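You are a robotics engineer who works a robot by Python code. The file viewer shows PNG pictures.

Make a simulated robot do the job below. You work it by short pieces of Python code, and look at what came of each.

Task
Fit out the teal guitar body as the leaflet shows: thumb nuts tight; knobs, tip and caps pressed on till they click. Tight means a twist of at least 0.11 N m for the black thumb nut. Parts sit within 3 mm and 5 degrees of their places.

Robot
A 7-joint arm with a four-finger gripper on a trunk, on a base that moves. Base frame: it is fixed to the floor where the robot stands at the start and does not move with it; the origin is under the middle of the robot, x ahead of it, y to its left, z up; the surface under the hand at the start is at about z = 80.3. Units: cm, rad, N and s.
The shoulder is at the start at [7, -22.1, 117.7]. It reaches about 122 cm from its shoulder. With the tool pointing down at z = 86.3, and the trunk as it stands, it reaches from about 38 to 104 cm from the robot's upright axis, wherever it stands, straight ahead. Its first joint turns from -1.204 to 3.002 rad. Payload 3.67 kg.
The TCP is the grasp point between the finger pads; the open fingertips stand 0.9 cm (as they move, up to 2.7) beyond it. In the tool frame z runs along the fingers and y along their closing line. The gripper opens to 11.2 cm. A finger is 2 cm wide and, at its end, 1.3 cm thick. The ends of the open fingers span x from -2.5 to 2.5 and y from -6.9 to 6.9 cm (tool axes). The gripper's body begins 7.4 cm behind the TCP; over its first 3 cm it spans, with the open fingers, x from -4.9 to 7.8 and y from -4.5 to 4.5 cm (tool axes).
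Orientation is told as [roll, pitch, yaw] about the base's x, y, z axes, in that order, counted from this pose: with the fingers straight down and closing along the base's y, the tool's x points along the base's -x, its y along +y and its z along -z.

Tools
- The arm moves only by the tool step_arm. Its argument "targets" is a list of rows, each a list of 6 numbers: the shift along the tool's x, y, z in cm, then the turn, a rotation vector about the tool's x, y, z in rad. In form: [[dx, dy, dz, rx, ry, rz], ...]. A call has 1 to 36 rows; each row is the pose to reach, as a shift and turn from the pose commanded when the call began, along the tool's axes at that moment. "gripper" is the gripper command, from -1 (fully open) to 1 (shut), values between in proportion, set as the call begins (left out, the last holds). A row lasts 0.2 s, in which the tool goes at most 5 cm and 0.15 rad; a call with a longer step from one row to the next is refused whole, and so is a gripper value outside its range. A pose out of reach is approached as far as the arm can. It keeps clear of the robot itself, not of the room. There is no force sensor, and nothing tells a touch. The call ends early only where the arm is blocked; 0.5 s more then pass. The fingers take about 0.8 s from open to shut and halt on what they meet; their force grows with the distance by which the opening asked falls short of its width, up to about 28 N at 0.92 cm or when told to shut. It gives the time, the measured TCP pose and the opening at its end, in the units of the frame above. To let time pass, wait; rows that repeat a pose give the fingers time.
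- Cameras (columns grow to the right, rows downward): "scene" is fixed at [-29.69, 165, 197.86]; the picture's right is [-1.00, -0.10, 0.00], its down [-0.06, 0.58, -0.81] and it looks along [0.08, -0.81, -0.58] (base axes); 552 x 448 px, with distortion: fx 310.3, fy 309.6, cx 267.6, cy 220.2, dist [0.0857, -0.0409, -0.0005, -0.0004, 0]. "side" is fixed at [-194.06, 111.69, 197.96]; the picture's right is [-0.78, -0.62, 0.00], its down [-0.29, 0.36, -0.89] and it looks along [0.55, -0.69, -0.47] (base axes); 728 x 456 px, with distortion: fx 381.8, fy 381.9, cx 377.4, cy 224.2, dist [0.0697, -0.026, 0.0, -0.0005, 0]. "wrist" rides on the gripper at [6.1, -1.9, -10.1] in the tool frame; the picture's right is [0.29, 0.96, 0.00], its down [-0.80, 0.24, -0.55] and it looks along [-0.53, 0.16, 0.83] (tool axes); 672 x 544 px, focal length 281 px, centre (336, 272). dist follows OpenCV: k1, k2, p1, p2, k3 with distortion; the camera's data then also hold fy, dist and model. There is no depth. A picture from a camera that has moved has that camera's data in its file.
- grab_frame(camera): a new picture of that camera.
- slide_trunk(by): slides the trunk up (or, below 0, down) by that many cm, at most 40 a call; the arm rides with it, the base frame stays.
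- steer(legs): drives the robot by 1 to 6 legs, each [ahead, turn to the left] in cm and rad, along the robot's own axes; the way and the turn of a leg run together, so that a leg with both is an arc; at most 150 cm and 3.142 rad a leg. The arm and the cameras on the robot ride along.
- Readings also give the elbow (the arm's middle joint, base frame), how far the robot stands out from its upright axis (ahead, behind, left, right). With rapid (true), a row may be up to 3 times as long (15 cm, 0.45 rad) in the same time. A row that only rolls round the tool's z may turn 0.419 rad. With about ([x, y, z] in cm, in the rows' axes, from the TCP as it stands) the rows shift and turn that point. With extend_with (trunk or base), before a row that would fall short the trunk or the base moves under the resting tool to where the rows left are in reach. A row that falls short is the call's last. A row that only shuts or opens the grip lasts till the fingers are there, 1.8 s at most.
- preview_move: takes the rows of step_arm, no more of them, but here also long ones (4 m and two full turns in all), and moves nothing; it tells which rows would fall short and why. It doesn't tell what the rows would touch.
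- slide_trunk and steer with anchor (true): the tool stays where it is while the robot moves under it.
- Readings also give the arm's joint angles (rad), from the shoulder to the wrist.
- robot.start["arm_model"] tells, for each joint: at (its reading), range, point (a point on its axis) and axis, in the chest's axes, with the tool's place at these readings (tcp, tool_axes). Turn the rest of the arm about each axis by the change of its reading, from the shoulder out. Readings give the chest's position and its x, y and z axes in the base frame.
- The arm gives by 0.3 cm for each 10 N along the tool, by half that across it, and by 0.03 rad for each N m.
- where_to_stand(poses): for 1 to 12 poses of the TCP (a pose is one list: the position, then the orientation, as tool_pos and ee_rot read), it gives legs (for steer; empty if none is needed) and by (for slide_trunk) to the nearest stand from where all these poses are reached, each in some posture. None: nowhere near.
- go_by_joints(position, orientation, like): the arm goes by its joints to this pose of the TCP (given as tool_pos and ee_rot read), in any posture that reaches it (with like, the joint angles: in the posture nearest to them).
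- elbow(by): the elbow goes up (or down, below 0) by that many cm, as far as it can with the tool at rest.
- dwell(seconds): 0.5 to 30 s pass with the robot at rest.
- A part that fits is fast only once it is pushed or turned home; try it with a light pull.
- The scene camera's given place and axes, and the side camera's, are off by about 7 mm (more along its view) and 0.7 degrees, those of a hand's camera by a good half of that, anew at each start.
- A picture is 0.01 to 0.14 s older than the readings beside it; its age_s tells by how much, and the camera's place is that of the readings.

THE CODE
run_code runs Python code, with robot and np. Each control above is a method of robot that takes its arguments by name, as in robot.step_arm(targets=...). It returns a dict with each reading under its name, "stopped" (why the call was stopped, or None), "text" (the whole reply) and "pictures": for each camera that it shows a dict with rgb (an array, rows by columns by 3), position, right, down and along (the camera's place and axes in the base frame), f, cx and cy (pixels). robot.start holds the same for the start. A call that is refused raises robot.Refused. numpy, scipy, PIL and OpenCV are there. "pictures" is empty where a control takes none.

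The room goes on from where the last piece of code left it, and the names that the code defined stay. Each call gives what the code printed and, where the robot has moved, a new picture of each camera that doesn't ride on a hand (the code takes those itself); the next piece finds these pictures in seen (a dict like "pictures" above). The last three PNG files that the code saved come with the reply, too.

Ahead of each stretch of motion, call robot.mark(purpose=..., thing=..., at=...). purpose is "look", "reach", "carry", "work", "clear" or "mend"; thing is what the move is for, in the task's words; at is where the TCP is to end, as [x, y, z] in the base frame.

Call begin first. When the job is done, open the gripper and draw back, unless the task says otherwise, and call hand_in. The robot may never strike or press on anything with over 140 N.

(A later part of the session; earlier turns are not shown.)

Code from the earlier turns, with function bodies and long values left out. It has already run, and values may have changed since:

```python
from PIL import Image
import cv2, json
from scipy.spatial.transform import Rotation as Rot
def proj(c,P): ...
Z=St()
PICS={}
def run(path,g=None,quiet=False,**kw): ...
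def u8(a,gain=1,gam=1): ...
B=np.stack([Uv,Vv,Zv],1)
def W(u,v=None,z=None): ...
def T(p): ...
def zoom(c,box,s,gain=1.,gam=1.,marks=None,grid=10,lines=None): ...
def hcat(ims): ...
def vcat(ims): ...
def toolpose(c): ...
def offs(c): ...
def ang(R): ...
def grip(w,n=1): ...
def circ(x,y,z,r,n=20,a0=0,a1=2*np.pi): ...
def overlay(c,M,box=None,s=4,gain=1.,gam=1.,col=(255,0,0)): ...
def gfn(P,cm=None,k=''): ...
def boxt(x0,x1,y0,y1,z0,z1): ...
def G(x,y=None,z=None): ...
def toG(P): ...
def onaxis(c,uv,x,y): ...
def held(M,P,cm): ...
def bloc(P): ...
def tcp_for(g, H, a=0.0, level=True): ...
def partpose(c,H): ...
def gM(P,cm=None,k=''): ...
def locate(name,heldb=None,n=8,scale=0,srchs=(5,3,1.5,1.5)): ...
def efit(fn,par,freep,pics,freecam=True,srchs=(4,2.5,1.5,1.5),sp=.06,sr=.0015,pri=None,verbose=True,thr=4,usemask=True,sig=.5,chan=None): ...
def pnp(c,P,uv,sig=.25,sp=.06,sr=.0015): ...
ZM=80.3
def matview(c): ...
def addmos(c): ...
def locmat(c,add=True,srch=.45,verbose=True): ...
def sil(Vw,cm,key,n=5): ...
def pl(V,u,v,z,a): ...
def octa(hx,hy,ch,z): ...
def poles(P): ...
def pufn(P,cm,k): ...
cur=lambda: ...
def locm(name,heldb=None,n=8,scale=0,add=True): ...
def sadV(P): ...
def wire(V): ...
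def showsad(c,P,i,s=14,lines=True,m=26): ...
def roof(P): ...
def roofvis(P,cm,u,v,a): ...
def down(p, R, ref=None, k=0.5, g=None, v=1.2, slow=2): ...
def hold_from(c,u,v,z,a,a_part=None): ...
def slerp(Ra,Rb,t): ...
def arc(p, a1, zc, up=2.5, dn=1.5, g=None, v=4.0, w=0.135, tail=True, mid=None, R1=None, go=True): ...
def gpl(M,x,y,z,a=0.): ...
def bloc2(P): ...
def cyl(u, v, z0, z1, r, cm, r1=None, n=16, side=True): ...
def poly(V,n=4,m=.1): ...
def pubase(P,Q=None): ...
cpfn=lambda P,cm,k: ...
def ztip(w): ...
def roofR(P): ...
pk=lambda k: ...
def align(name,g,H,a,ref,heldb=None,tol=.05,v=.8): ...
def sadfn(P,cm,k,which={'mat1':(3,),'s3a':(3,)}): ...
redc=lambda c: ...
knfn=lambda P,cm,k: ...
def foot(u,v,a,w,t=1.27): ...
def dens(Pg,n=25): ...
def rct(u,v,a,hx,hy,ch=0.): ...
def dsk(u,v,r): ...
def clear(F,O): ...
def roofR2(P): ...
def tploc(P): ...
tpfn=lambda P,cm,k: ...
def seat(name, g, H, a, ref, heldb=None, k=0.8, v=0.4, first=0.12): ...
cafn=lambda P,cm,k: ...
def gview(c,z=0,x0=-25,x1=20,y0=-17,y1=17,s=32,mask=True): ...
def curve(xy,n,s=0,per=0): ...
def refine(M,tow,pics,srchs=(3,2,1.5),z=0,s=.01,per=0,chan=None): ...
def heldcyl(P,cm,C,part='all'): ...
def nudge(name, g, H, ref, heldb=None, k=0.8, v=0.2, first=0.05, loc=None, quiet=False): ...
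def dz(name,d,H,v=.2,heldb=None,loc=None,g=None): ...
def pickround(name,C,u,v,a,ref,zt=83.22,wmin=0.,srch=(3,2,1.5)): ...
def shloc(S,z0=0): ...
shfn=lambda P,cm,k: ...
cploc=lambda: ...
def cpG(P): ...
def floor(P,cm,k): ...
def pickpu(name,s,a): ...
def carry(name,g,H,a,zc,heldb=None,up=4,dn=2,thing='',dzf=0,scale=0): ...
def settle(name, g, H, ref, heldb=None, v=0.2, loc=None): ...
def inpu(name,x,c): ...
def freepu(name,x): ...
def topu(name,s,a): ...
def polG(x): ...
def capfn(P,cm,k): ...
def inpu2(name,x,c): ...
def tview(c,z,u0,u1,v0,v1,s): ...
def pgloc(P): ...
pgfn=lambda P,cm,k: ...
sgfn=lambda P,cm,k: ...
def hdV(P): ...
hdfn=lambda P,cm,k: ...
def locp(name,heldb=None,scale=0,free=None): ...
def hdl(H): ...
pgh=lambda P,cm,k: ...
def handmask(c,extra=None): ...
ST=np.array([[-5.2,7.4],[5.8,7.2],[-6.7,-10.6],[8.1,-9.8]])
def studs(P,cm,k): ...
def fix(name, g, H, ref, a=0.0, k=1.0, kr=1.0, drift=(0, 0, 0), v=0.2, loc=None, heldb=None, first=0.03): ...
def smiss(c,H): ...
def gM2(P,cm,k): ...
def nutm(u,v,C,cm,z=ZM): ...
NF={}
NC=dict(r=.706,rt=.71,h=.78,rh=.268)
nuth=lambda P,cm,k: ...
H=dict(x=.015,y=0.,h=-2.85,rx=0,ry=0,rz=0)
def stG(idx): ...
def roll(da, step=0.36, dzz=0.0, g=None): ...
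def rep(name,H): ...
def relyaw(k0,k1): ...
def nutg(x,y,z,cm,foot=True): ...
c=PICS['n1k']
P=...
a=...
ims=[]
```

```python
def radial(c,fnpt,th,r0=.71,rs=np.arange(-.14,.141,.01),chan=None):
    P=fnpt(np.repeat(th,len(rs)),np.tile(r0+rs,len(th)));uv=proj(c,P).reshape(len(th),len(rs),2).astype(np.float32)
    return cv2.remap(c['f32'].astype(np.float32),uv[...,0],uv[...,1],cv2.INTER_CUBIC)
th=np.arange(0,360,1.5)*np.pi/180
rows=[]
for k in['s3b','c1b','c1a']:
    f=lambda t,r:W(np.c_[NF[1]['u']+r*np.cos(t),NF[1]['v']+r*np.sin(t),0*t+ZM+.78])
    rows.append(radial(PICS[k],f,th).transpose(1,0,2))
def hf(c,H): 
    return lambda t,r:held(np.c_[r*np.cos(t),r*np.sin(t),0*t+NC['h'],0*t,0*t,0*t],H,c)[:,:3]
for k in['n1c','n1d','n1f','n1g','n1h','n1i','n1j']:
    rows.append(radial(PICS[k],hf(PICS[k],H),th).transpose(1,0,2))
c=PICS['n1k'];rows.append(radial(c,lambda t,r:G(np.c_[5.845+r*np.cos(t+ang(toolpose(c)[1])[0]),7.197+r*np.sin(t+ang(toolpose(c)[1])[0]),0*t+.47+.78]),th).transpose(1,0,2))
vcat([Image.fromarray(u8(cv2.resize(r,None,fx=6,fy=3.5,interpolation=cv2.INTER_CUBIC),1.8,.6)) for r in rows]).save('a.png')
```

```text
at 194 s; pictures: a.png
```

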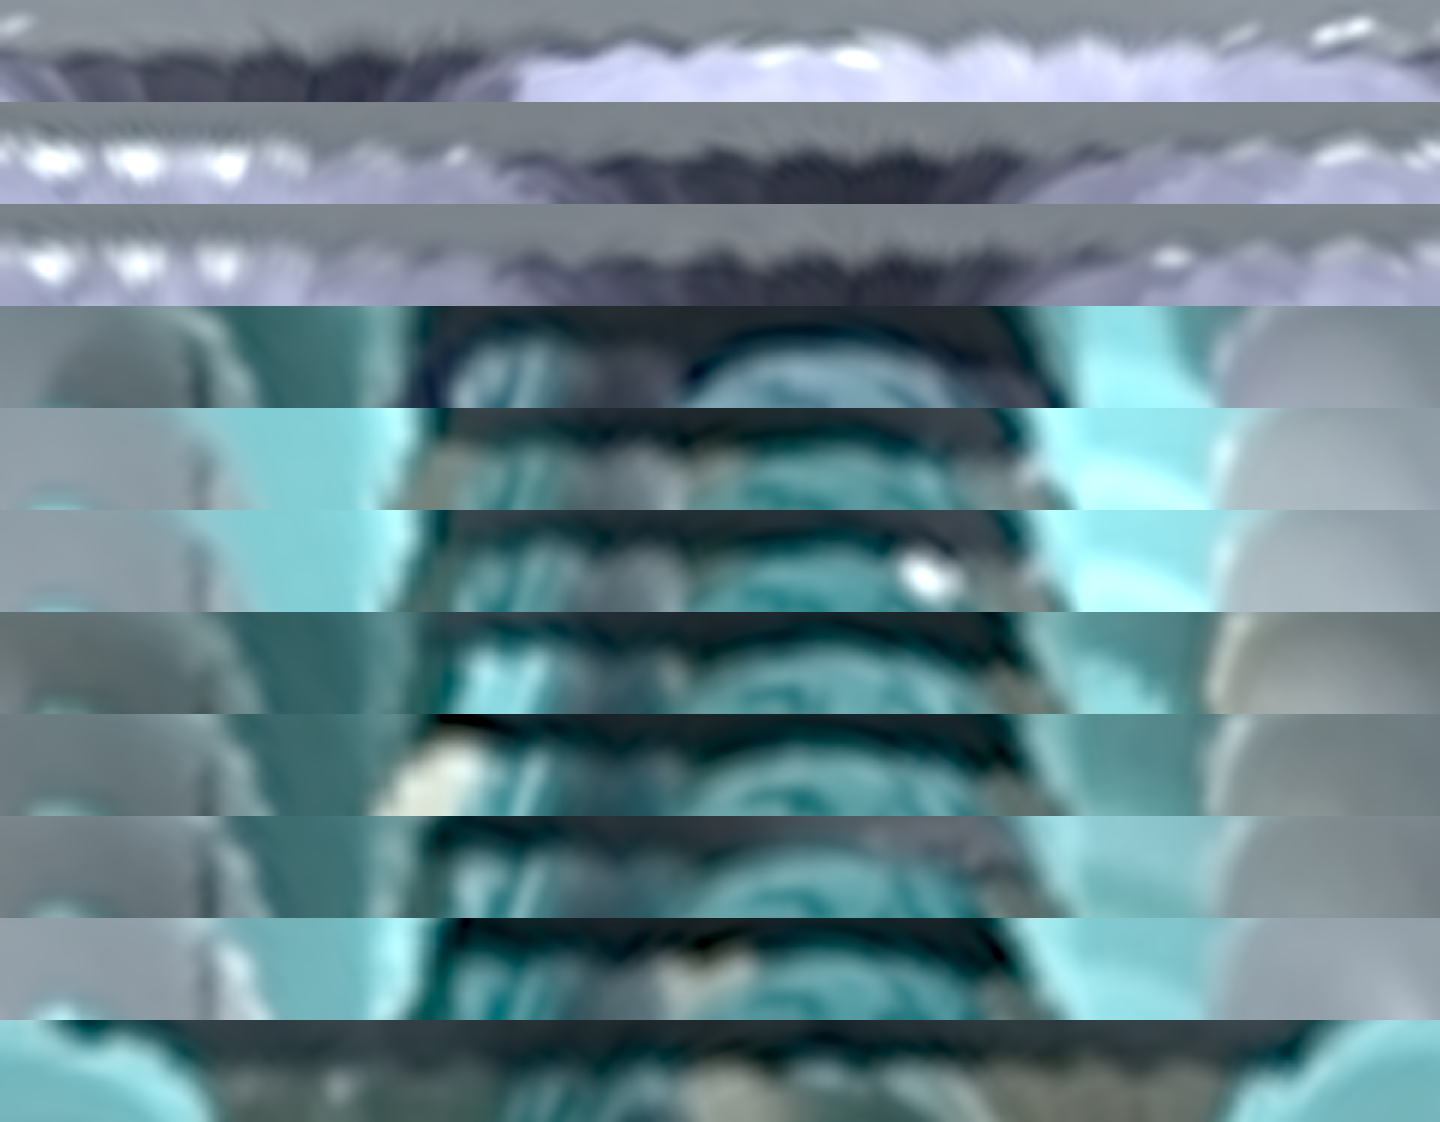

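```python
def flute(c,x,y,z,show=False):
    # phase of the 16 flutes in guitar axes (degrees, mod 22.5) from the top rim
    th=np.arange(0,360,1.5)*np.pi/180;rs=np.arange(-.12,.121,.01)
    f=lambda t,r:G(np.c_[x+r*np.cos(t),y+r*np.sin(t),0*t+z+NC['h']])
    im=radial(c,f,th,.71,rs).mean(2)
    inner=im[:,:4].mean(1);outer=im[:,-4:].mean(1);con=outer-inner
    e=((outer[:,None]-im)/np.where(np.abs(con)<1,1,con)[:,None]).clip(-.3,1.3).sum(1)*.01-.125
    from scipy.ndimage import gaussian_filter1d as gf
    base=np.median(inner);w=(con>8)&(np.abs(inner-base)<max(8,.35*base))&(np.abs(e)<.07)
    w=w*np.clip(con/30,0,1);eh=e-gf(e*w,7,mode='wrap')/(gf(w*1.,7,mode='wrap')+1e-6)
    zc=(w*eh*np.exp(16j*th)).sum()/w.sum()*2
    return round(float(np.degrees(np.angle(zc))/16%22.5),1),round(float(abs(zc)),4),round(float(w.sum()*1.5))
print(flute(PICS['n1k'],5.845,7.197,.47))
def rewind(da,shift=(0,0,0),g=None,step=.4):
    n=max(1,int(np.ceil(abs(da)/step)));p=Z.p+W(np.array(shift,float));R0=Z.R
    rows=([(p,R0)] if np.any(shift) else [])+[(p,R0@Rot.from_rotvec([0,0,-da*(i+1)/n]).as_matrix()) for i in range(n)]
    r=run(rows,quiet=True,g=g);Z.a+=da;return r
def seenut(name,xy,z):
    c=PICS[name];P=efit(lambda P,cm,k:nutg(P['x'],P['y'],z,cm,False),dict(x=xy[0],y=xy[1]),['x','y'],[name],freecam=False,srchs=(2,1.5,1.),usemask=False,verbose=False)
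    print('  nut at',round(P['x'],3),round(P['y'],3),'flute',flute(c,P['x'],P['y'],z));return P
rewind(5.58,(-.06,-.07,.14));c=rep('n1l',H);seenut('n1l',ST[1],.45)
hcat([zoom(PICS[k],(315,205,375,265),10,gain=2.5,gam=.6) for k in['n1k','n1l']]).save('a.png')
```

```text
(1.6, 0.0133, 197)
   n1l n 217 med|e| 0.12 inl 211 d [-0.02   0.031 -0.085] [ 0.6  0.8 -0.9] sd [0.012 0.013 0.007]
true [15.841 74.958 87.71 ] ang [ 0.656 -0.007 -0.002] off [ 0.088  0.264 -0.239] [ 6.978  2.446 -3.187] w 1.55
  a 0.66 part [5.791 7.189 0.628] lag -3.2 offz -0.239 w 1.55 j [1.681, 0.49, 1.269, 1.669, 1.642, 1.311, -2.819]
  nut at 5.819 7.193 flute (20.9, 0.0085, 127)
at 198 s; pictures: scene, side, a.png
```

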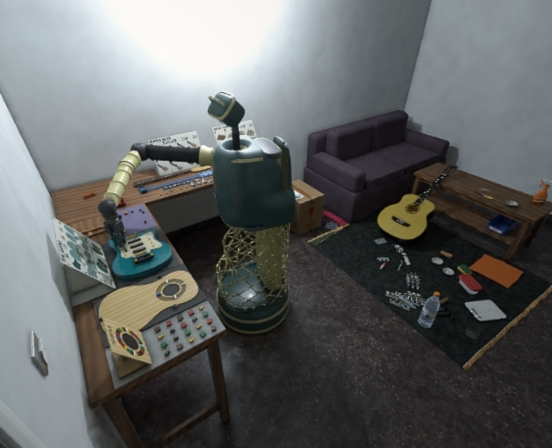

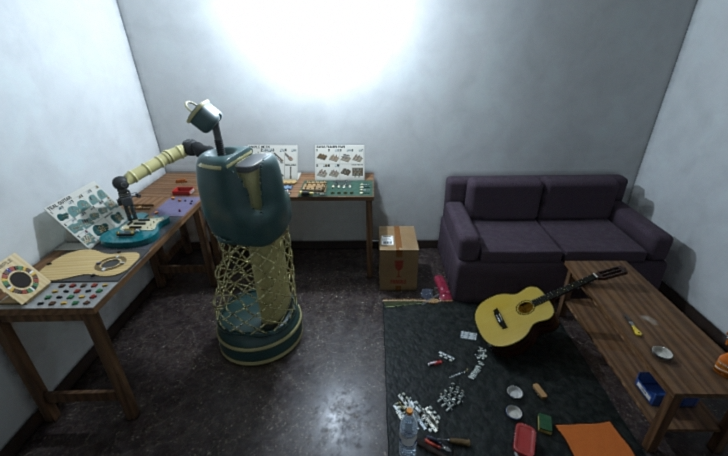

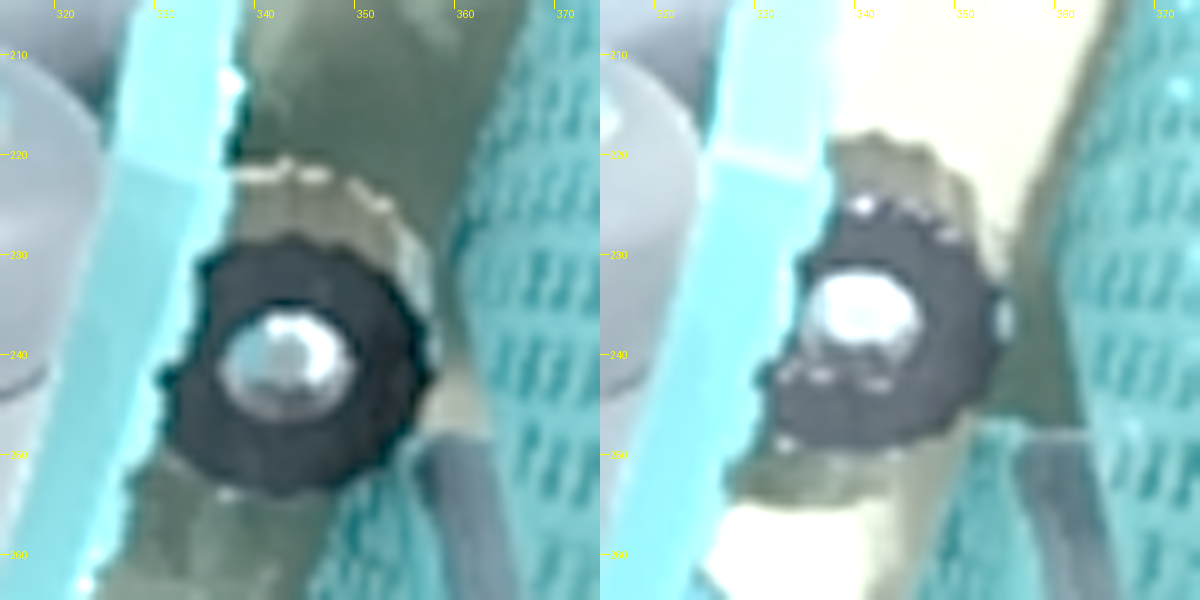

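```python
run([(Z.p+[0,0,-.12],Z.R)],quiet=True)
grip(0.);c=rep('n1m',H)
roll(1.2);c=rep('n1n',H)
hcat([zoom(PICS[k],(320,205,370,265),8,gain=2.5,gam=.6) for k in['n1m','n1n']]).save('a.png')
```

```text
t 199.6 pos [68.57 34.37 87.72] rot [-0.002, -0.004, 1.326] w 0.96 | err [ 0.343  0.128 -0.11 ] [ 0.003 -0.003 -0.006] stopped None
   n1m n 216 med|e| 0.13 inl 208 d [ 0.012 -0.052 -0.095] [ 0.2  0.8 -0.9] sd [0.012 0.013 0.007]
true [15.854 74.983 87.59 ] ang [ 0.653 -0.006 -0.002] off [ 0.102  0.289 -0.24 ] [ 6.034  2.452 -5.748] w 0.96
  a 0.66 part [5.805 7.211 0.508] lag -5.7 offz -0.24 w 0.96 j [1.679, 0.49, 1.269, 1.669, 1.642, 1.309, -2.817]
   n1n n 138 med|e| 0.13 inl 128 d [ 0.026 -0.093  0.002] [ 1.   1.6 -0. ] sd [0.011 0.01  0.007]
true [15.872 74.998 87.578] ang [-0.549 -0.004  0.001] off [ 0.12   0.304 -0.252] [ 3.657 -0.855 -7.572] w 0.91
  a -0.54 part [5.833 7.202 0.496] lag -7.6 offz -0.252 w 0.91 j [1.705, 0.482, 1.23, 1.667, 1.663, 1.285, -1.618]
at 201 s; pictures: scene, side, a.png
```

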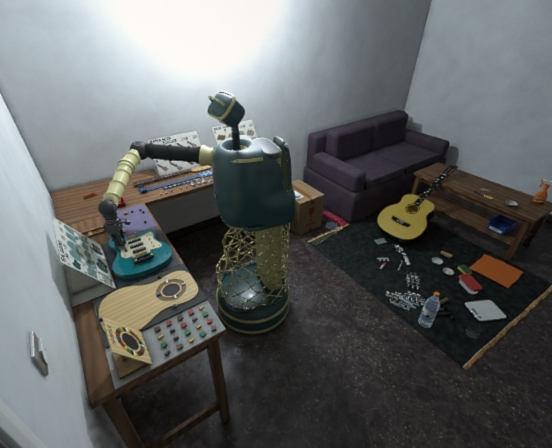

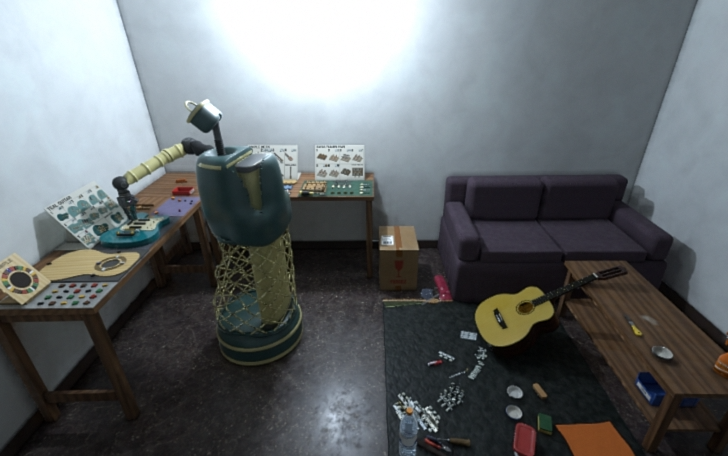

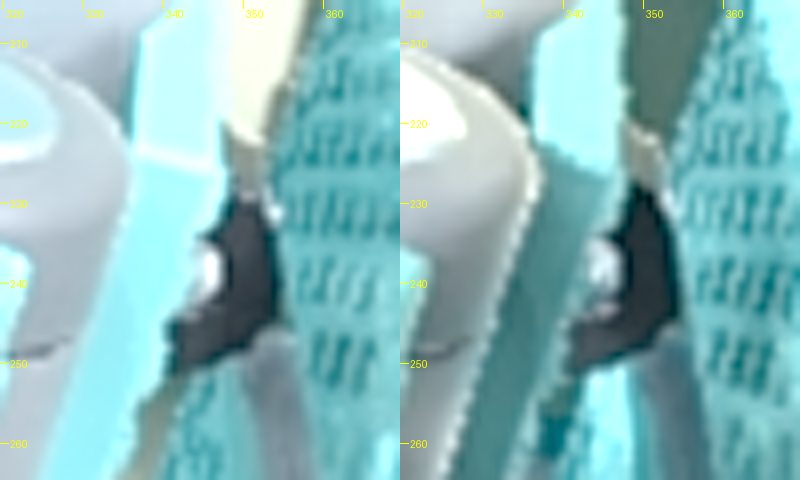

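```python
roll(1.44);c=rep('n1o',H)
lag=Rot.from_matrix(offs(c)[1]).as_rotvec()[2]*1000
if lag<-8.6+5:
    roll(1.44);c=rep('n1p',H)
hcat([zoom(PICS[k],(320,205,370,265),8,gain=2.5,gam=.6) for k in['n1m','n1n','n1o','n1p'] if k in PICS]).save('a.png')
```

```text
n1o n 175 med|e| 0.21 inl 160 d [-0.013  0.01  -0.023] [-1.5 -0.7 -0.6] sd [0.015 0.01  0.01 ]
true [15.879 75.001 87.576] ang [-1.991 -0.003 -0.002] off [ 0.126  0.306 -0.254] [-2.971 -1.594 -9.661] w 0.91
  a -1.98 part [5.823 7.18  0.494] lag -9.7 offz -0.254 w 0.91 j [1.724, 0.473, 1.197, 1.663, 1.686, 1.26, -0.18]
   n1p n 130 med|e| 0.17 inl 114 d [ 0.042 -0.037 -0.104] [-0.6  2.2  0.6] sd [0.01  0.017 0.014]
true [15.885 74.969 87.547] ang [-3.432 -0.003 -0.003] off [ 0.132  0.274 -0.283] [ -1.898   3.447 -11.009] w 0.91
  a -3.42 part [5.806 7.169 0.465] lag -11.0 offz -0.283 w 0.91 j [1.78, 0.454, 1.127, 1.665, 1.735, 1.211, 1.253]
at 203 s; pictures: scene, side, a.png
```

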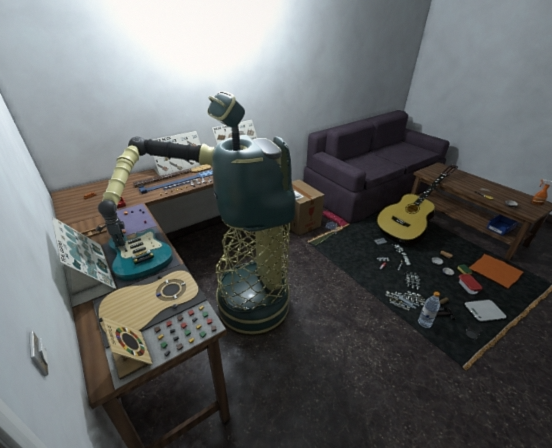

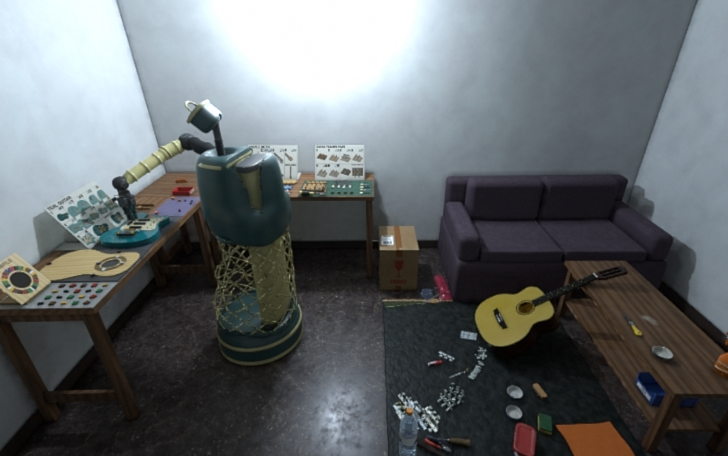

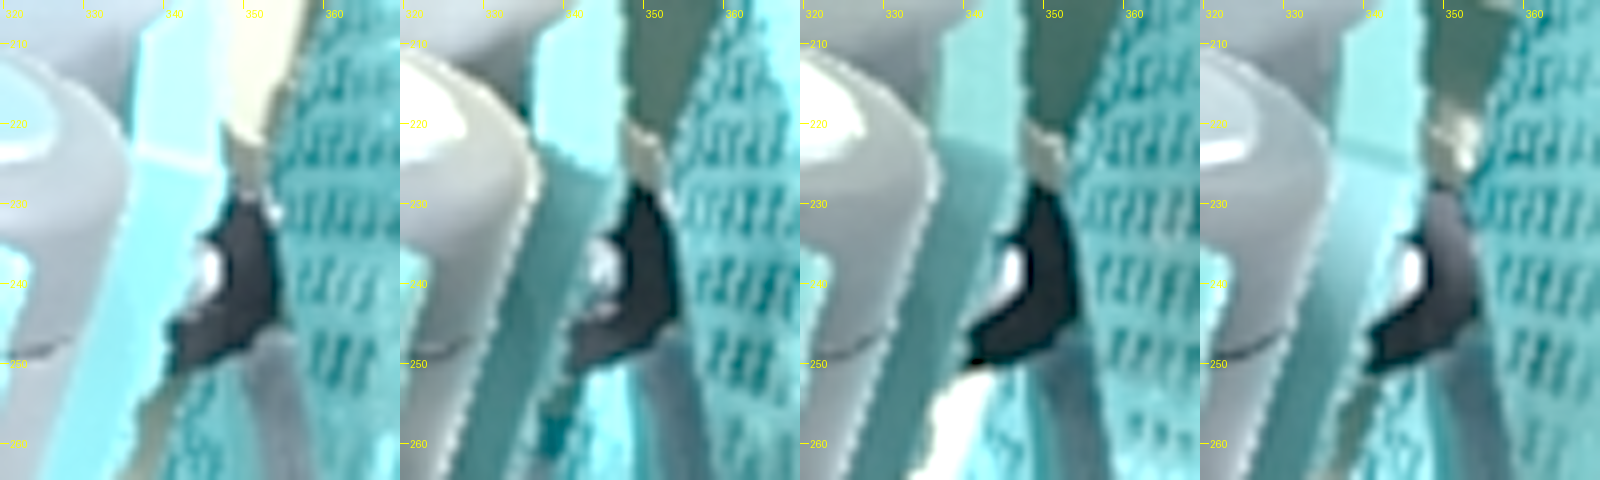

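```python
roll(1.5,step=.38);c=rep('n1q',H)
hcat([zoom(PICS[k],(320,205,370,265),8,gain=2.5,gam=.6) for k in['n1j','n1o','n1p','n1q'] if k in PICS]).save('a.png')
```

```text
n1q n 131 med|e| 0.21 inl 117 d [ 0.024  0.035 -0.066] [-0.1 -0.6 -2. ] sd [0.012 0.018 0.012]
true [15.847 74.974 87.526] ang [ 1.356  0.    -0.004] off [ 0.095  0.279 -0.304] [ 3.372 -1.104 -6.692] w 0.91
  a -4.92 part [5.799 7.199 0.444] lag -6.7 offz -0.304 w 0.91 j [1.829, 0.431, 1.058, 1.669, 1.778, 1.155, 2.742]
at 204 s; pictures: scene, side, a.png
```

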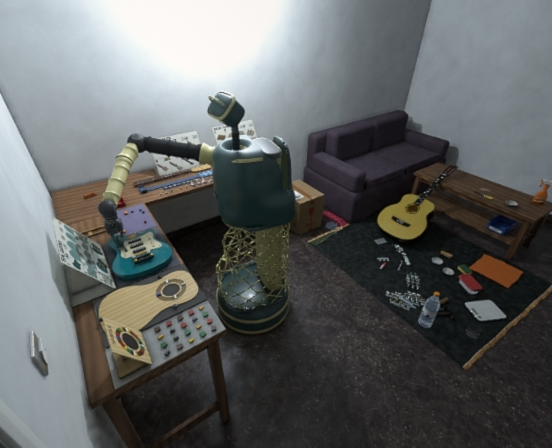

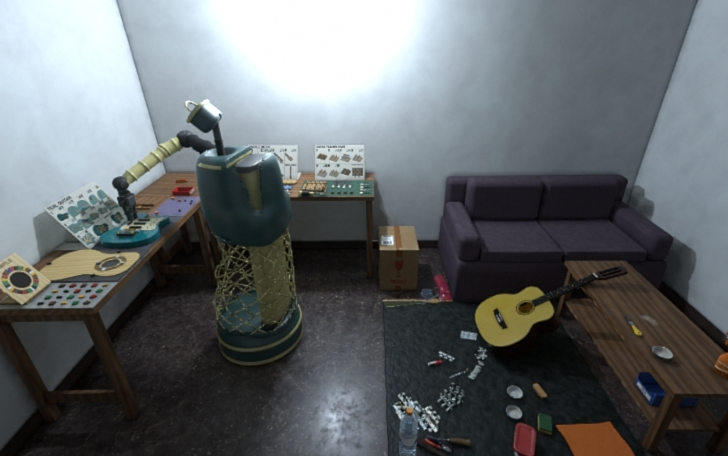

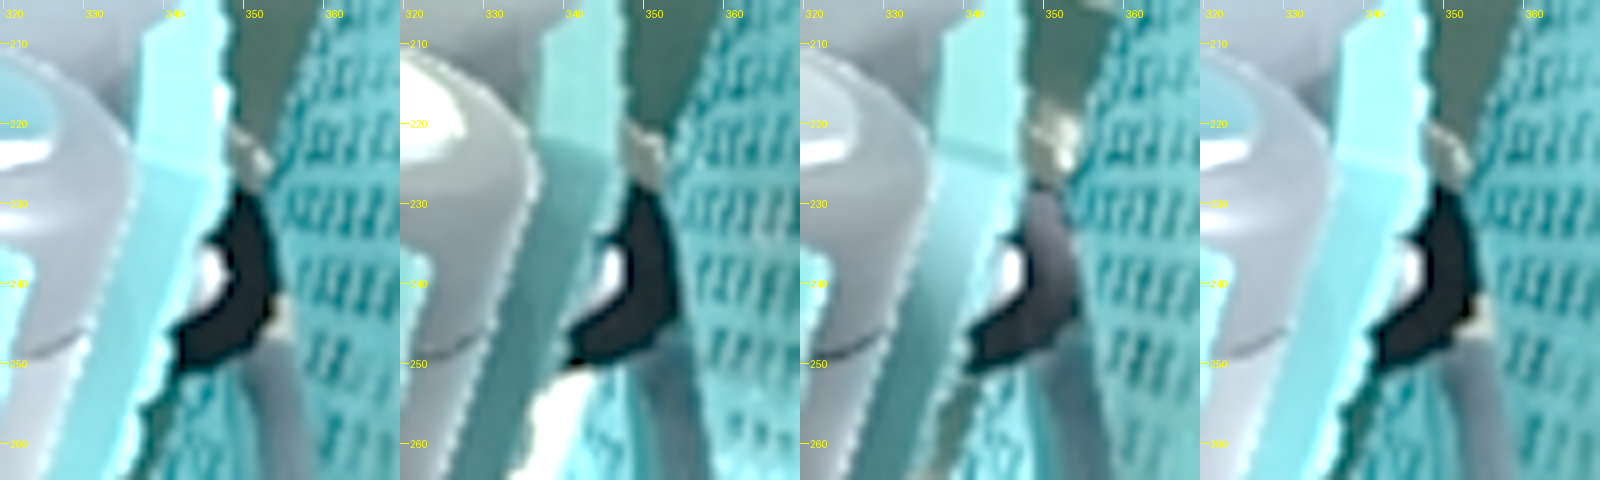

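```python
grip(1.55);c=rep('n1r',H);print('spring-back',relyaw('n1q','n1r'))
seenut('n1k',ST[1],.45);seenut('n1r',ST[1],.45)
ims=[]
for k in['n1k','n1l','n1r']:
    im,m=gview(PICS[k],1.2,4.6,7.0,6,8.4,200,mask=False);ims.append(Image.fromarray(u8(im,2,.6)))
hcat(ims).save('a.png')
```

```text
t 205.2 pos [68.48 34.22 87.76] rot [-0.004, 0.001, 2.027] w 1.52 | err [ 0.253 -0.022 -0.07 ] [ 0.001 -0.004 -0.008] stopped None
   n1r n 130 med|e| 0.22 inl 119 d [-0.013  0.045 -0.039] [ 0.1  0.2 -1.7] sd [0.012 0.019 0.012]
true [15.846 74.914 87.65 ] ang [ 1.353 -0.    -0.003] off [ 0.093  0.219 -0.18 ] [ 2.879 -0.589 -8.854] w 1.52
  a -4.92 part [5.796 7.138 0.568] lag -8.9 offz -0.18 w 1.52 j [1.829, 0.433, 1.058, 1.669, 1.78, 1.155, 2.744]
spring-back (array([-0.001, -0.06 ,  0.124]), array([-0.5,  0.5, -2.2]))
  nut at 5.834 7.195 flute (1.6, 0.0121, 199)
  nut at 5.873 7.201 flute (1.7, 0.009, 132)
at 205 s; pictures: scene, side, a.png
```

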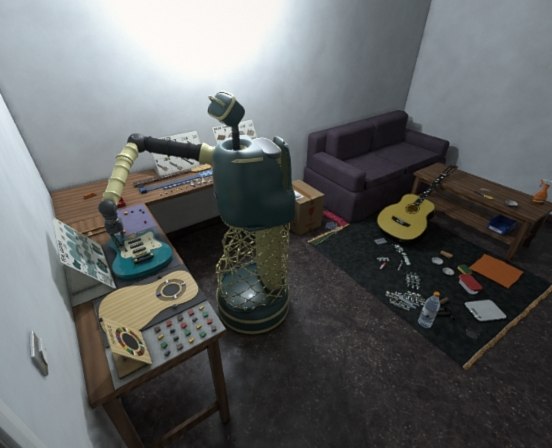

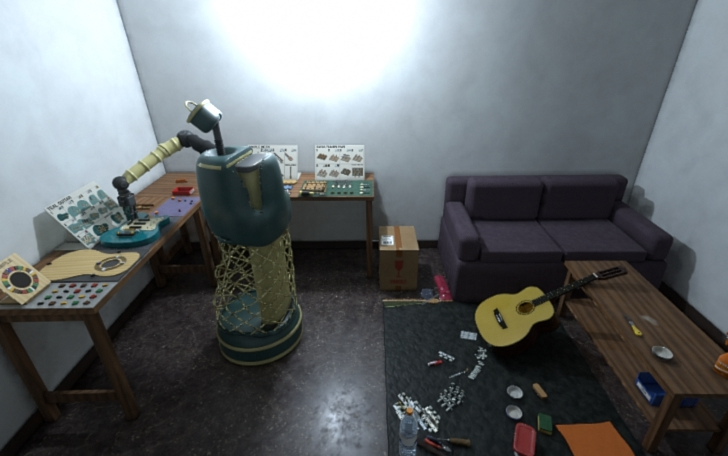

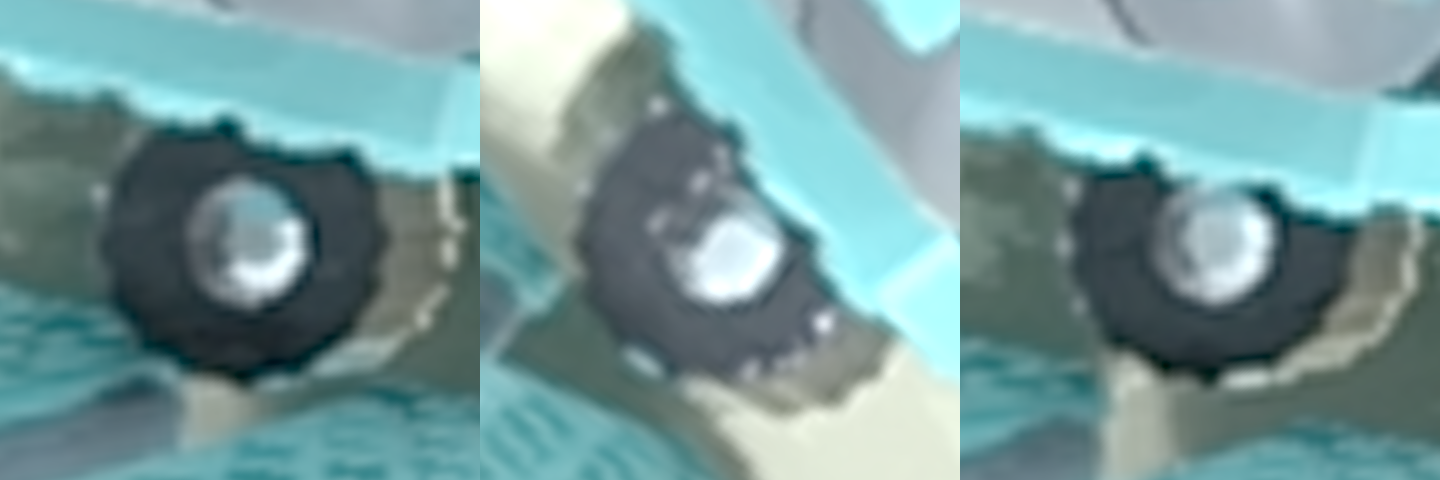

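```python
rewind(2.94,(0,.03,-.1));c=rep('n1s',H);seenut('n1s',ST[1],.38)
grip(0.);c=rep('n1t',H)
roll(.72);c=rep('n1u',H)
roll(.72);c=rep('n1v',H)
hcat([zoom(PICS[k],(320,205,370,265),8,gain=2.5,gam=.6) for k in['n1t','n1u','n1v','n1p'] if k in PICS]).save('a.png')
```

```text
n1s n 173 med|e| 0.2 inl 162 d [ 0.036 -0.006 -0.059] [-1.4 -1.5  0.4] sd [0.014 0.01  0.01 ]
true [15.904 75.013 87.519] ang [-1.986  0.     0.001] off [ 0.152  0.289 -0.211] [ 0.963 -0.121 -4.883] w 1.52
  a -1.98 part [5.844 7.203 0.437] lag -4.9 offz -0.211 w 1.52 j [1.731, 0.473, 1.189, 1.667, 1.689, 1.25, -0.185]
  nut at 5.814 7.188 flute (3.7, 0.0165, 195)
t 208.0 pos [68.46 34.4  87.52] rot [0.004, 0.003, -1.313] w 0.89 | err [ 0.21   0.139 -0.21 ] [ 0.004 -0.003 -0.005] stopped None
   n1t n 177 med|e| 0.21 inl 161 d [ 0.036 -0.001 -0.053] [-1.5 -1.5  0.9] sd [0.014 0.01  0.01 ]
true [15.879 74.987 87.483] ang [-1.985  0.001  0.002] off [ 0.126  0.262 -0.247] [ 2.045 -0.288 -4.141] w 0.89
  a -1.98 part [5.819 7.18  0.401] lag -4.1 offz -0.247 w 0.89 j [1.731, 0.473, 1.189, 1.669, 1.688, 1.248, -0.183]
   n1u n 184 med|e| 0.16 inl 164 d [ 0.071  0.112 -0.064] [-0.2  1.   0.6] sd [0.011 0.014 0.011]
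true [15.878 74.975 87.474] ang [-2.708  0.003  0.   ] off [ 0.126  0.251 -0.255] [ 2.61   1.002 -7.345] w 0.89
  a -2.7 part [5.807 7.178 0.393] lag -7.3 offz -0.255 w 0.89 j [1.742, 0.468, 1.173, 1.667, 1.696, 1.237, 0.539]
   n1v n 128 med|e| 0.16 inl 114 d [-0.011  0.052  0.029] [-1.1  3.3  0.3] sd [0.01  0.017 0.013]
true [15.883 74.969 87.447] ang [-3.427 -0.003 -0.003] off [ 0.13   0.244 -0.283] [-2.05   3.305 -5.534] w 0.9
  a -3.42 part [5.804 7.169 0.365] lag -5.5 offz -0.283 w 0.9 j [1.77, 0.456, 1.133, 1.663, 1.728, 1.211, 1.25]
at 210 s; pictures: scene, side, a.png
```

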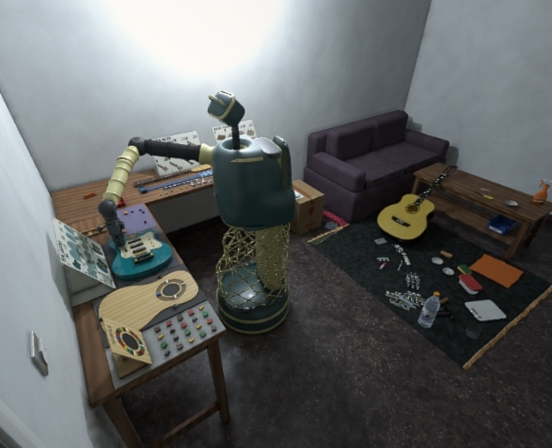

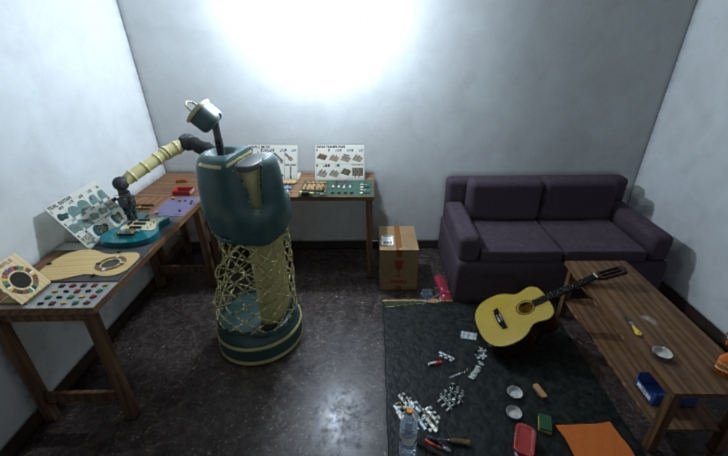

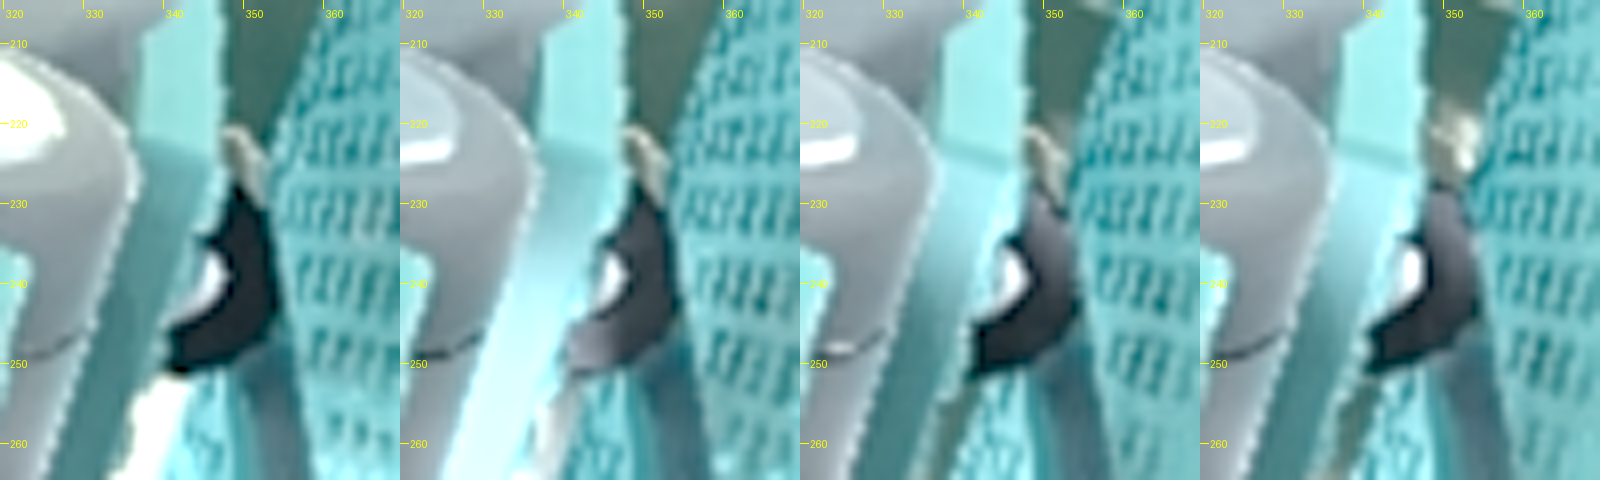

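```python
roll(.75,step=.38);c=rep('n1w',H)
lag=Rot.from_matrix(offs(c)[1]).as_rotvec()[2]*1000
if lag<1:
    roll(.75,step=.38);c=rep('n1x',H)
hcat([zoom(PICS[k],(335,213,362,257),12,gain=2.5,gam=.6) for k in['n1t','n1u','n1v','n1w','n1x'] if k in PICS]).save('a.png')
```

```text
n1w n 109 med|e| 0.23 inl 91 d [-0.069  0.057  0.048] [ 1.2  2.9 -0.5] sd [0.014 0.012 0.016]
true [15.876 74.966 87.45 ] ang [ 2.108 -0.003 -0.002] off [ 0.123  0.242 -0.28 ] [ 0.428  3.358 -4.357] w 0.9
  a -4.17 part [5.804 7.182 0.368] lag -4.4 offz -0.28 w 0.9 j [1.791, 0.447, 1.103, 1.665, 1.745, 1.189, 1.995]
   n1x n 135 med|e| 0.19 inl 113 d [-0.051  0.044  0.042] [ 0.9 -0.4 -1.4] sd [0.012 0.018 0.012]
true [15.866 74.977 87.421] ang [ 1.352 -0.004 -0.001] off [ 0.113  0.252 -0.309] [  1.386   3.925 -10.025] w 0.9
  a -4.92 part [5.804 7.197 0.339] lag -10.0 offz -0.309 w 0.9 j [1.824, 0.433, 1.058, 1.667, 1.78, 1.152, 2.742]
at 211 s; pictures: scene, side, a.png
```

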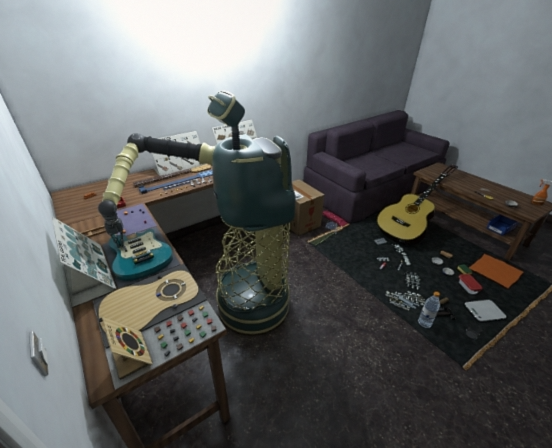

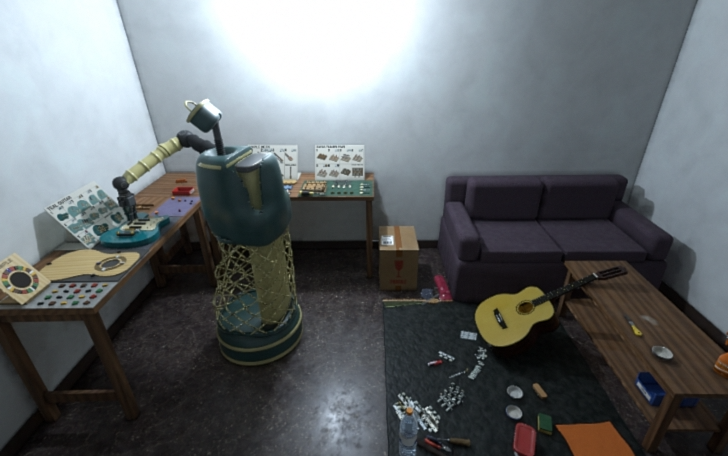

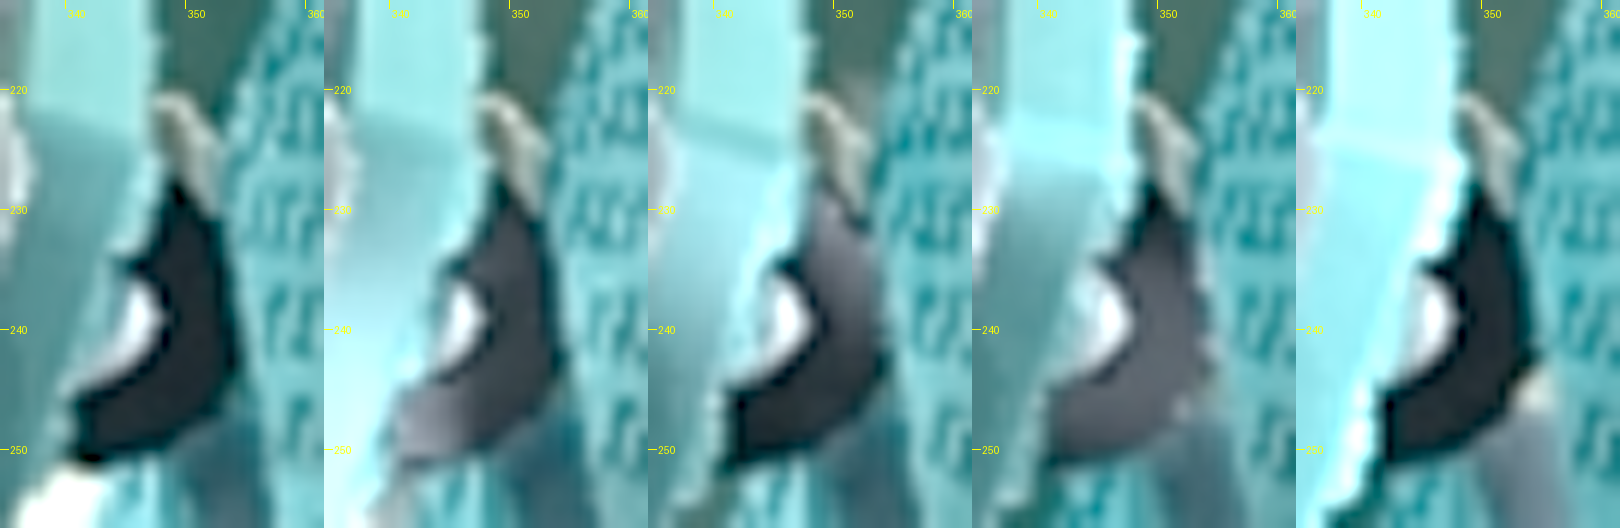

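```python
grip(1.55);c=rep('n1y',H);print('spring-back',relyaw('n1x','n1y'));seenut('n1y',ST[1],.45)
q=partpose(c,H)[0]
rewind(5.58,(.7*(5.81-q[0]),.7*(7.19-q[1]),.38-q[2]));c=rep('n1z',H);seenut('n1z',ST[1],.45);seenut('n1l',ST[1],.45)
ims=[]
for k in['n1k','n1r','n1y','n1z']:
    im,m=gview(PICS[k],1.2,4.6,7.0,6,8.4,160,mask=False);ims.append(Image.fromarray(u8(im,2,.6)))
hcat(ims).save('a.png')
```

```text
t 212.1 pos [68.63 34.34 87.53] rot [-0.008, -0.002, 2.026] w 1.52 | err [ 0.38   0.079 -0.2  ] [ 0.005 -0.006 -0.009] stopped None
   n1y n 133 med|e| 0.26 inl 116 d [ 0.062 -0.087 -0.009] [-0.1 -1.7 -1.4] sd [0.012 0.019 0.012]
true [15.986 75.016 87.517] ang [ 1.352 -0.001 -0.009] off [ 0.233  0.291 -0.213] [  8.906  -0.974 -10.488] w 1.52
  a -4.92 part [5.938 7.256 0.435] lag -10.5 offz -0.213 w 1.52 j [1.826, 0.433, 1.056, 1.669, 1.772, 1.15, 2.747]
spring-back (array([0.12 , 0.039, 0.096]), array([ 7.5, -4.9, -0.5]))
  nut at 5.878 7.205 flute (11.2, 0.0097, 129)
   n1z n 215 med|e| 0.11 inl 207 d [-0.105 -0.047  0.013] [ 0.7  1.1 -0.4] sd [0.011 0.012 0.007]
true [15.882 74.945 87.508] ang [ 0.656 -0.004 -0.006] off [ 0.219  0.267 -0.166] [ 6.561 -1.96  -3.224] w 1.52
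  a 0.66 part [5.844 7.174 0.426] lag -3.2 offz -0.166 w 1.52 j [1.679, 0.49, 1.267, 1.669, 1.639, 1.312, -2.817]
  nut at 5.871 7.169 flute (19.4, 0.005, 122)
  nut at 5.819 7.193 flute (20.9, 0.0085, 127)
at 216 s; pictures: scene, side, a.png
```

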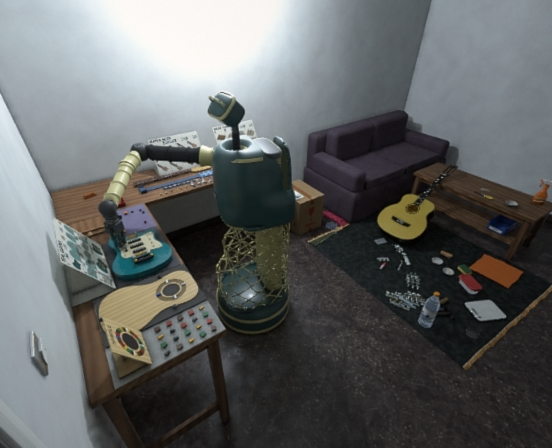

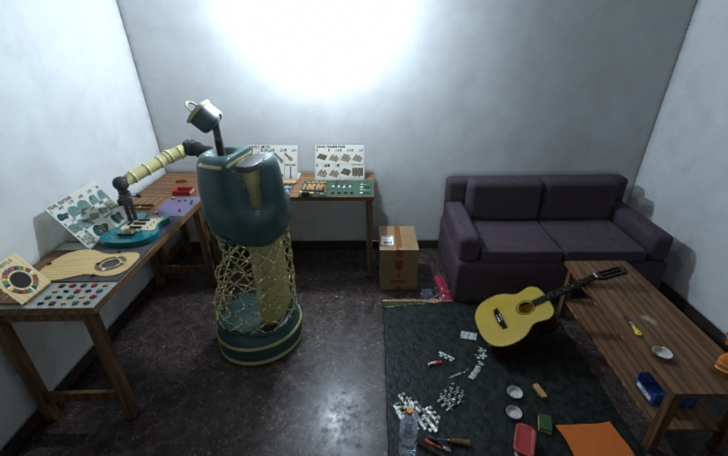

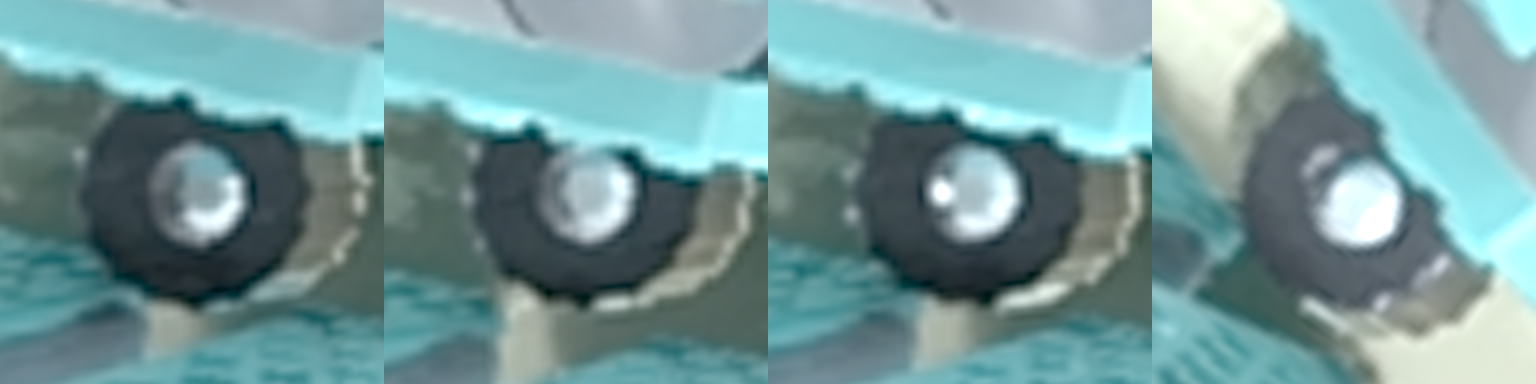

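```python
run([(Z.p+W(-.03,.02,-.04),Z.R)],quiet=True)
grip(0.);c=rep('n1A',H)
def lagof(c): return Rot.from_matrix(offs(c)[1]).as_rotvec()[2]*1000
ks=['n1A']
for k in 'BC':
    roll(.72);c=rep('n1'+k,H);ks.append('n1'+k)
    if lagof(c)>1: break
hcat([zoom(PICS[k],(335,213,362,257),12,gain=2.5,gam=.6) for k in ks]).save('a.png')
```

```text
t 216.6 pos [68.56 34.3  87.43] rot [-0.003, 0.0, 1.327] w 0.93 | err [ 0.404 -0.038 -0.204] [-0.001 -0.003 -0.005] stopped None
   n1A n 216 med|e| 0.14 inl 209 d [ 0.061  0.021 -0.033] [ 1.2  0.5 -1.1] sd [0.011 0.012 0.006]
true [15.841 74.987 87.436] ang [ 0.652 -0.002 -0.005] off [ 0.208  0.288 -0.198] [ 4.542 -2.394 -6.592] w 0.93
  a 0.66 part [5.806 7.21  0.355] lag -6.6 offz -0.198 w 0.93 j [1.679, 0.489, 1.267, 1.667, 1.639, 1.312, -2.815]
   n1B n 180 med|e| 0.12 inl 168 d [-0.017 -0.032 -0.035] [ 1.1  2.  -0.9] sd [0.01  0.007 0.006]
true [15.863 75.001 87.427] ang [-0.075 -0.002 -0.   ] off [ 0.23   0.302 -0.207] [  1.753  -0.545 -14.412] w 0.9
  a -0.06 part [5.825 7.206 0.345] lag -14.4 offz -0.207 w 0.9 j [1.698, 0.483, 1.241, 1.665, 1.66, 1.292, -2.093]
   n1C n 117 med|e| 0.13 inl 109 d [ 0.002 -0.065 -0.016] [-0.2  1.3  1. ] sd [0.013 0.011 0.008]
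true [15.871 75.    87.428] ang [-0.786 -0.001  0.   ] off [ 0.238  0.302 -0.206] [ 1.214 -0.694 -4.731] w 0.9
  a -0.78 part [5.829 7.194 0.346] lag -4.7 offz -0.206 w 0.9 j [1.7, 0.482, 1.236, 1.665, 1.66, 1.288, -1.379]
at 218 s; pictures: scene, side, a.png
```

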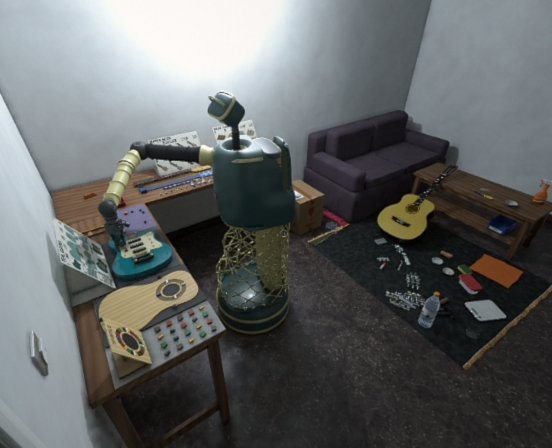

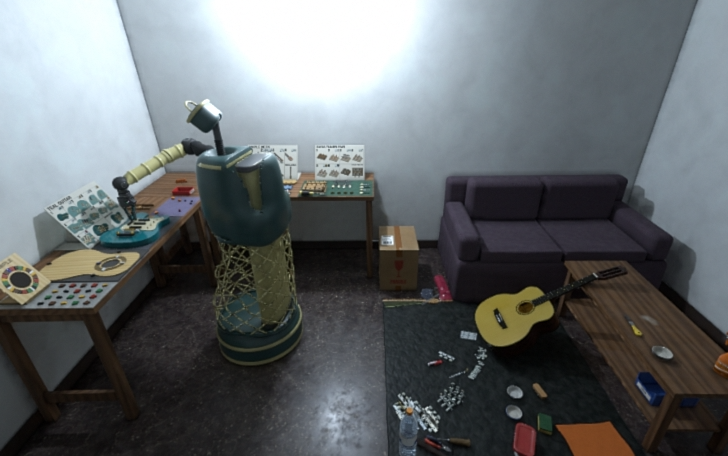

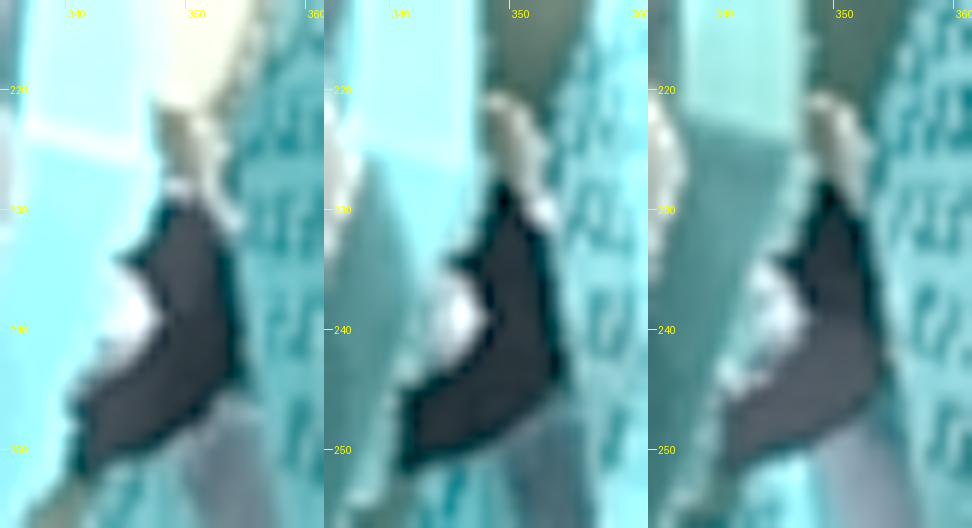

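```python
for k in 'DE':
    roll(.72);c=rep('n1'+k,H);ks.append('n1'+k)
    if lagof(c)>1: break
hcat([zoom(PICS[k],(335,213,362,257),12,gain=2.5,gam=.6) for k in ks]).save('a.png')
```

```text
n1D n 139 med|e| 0.2 inl 135 d [-0.034  0.014  0.042] [-1.   0.2  0.5] sd [0.015 0.012 0.009]
true [15.863 75.004 87.425] ang [-1.503 -0.005 -0.002] off [ 0.23   0.306 -0.209] [-2.11  -5.181 -2.018] w 0.9
  a -1.5 part [5.824 7.184 0.344] lag -2.0 offz -0.209 w 0.9 j [1.723, 0.471, 1.203, 1.663, 1.682, 1.267, -0.665]
   n1E n 206 med|e| 0.22 inl 191 d [-0.031  0.    -0.008] [-0.8  1.3 -0.7] sd [0.014 0.011 0.011]
true [15.87  74.989 87.417] ang [-2.228 -0.003  0.002] off [ 0.237  0.291 -0.217] [-0.606 -3.544 -7.392] w 0.9
  a -2.22 part [5.816 7.177 0.336] lag -7.4 offz -0.217 w 0.9 j [1.726, 0.471, 1.196, 1.665, 1.681, 1.258, 0.061]
at 220 s; pictures: scene, side, a.png
```

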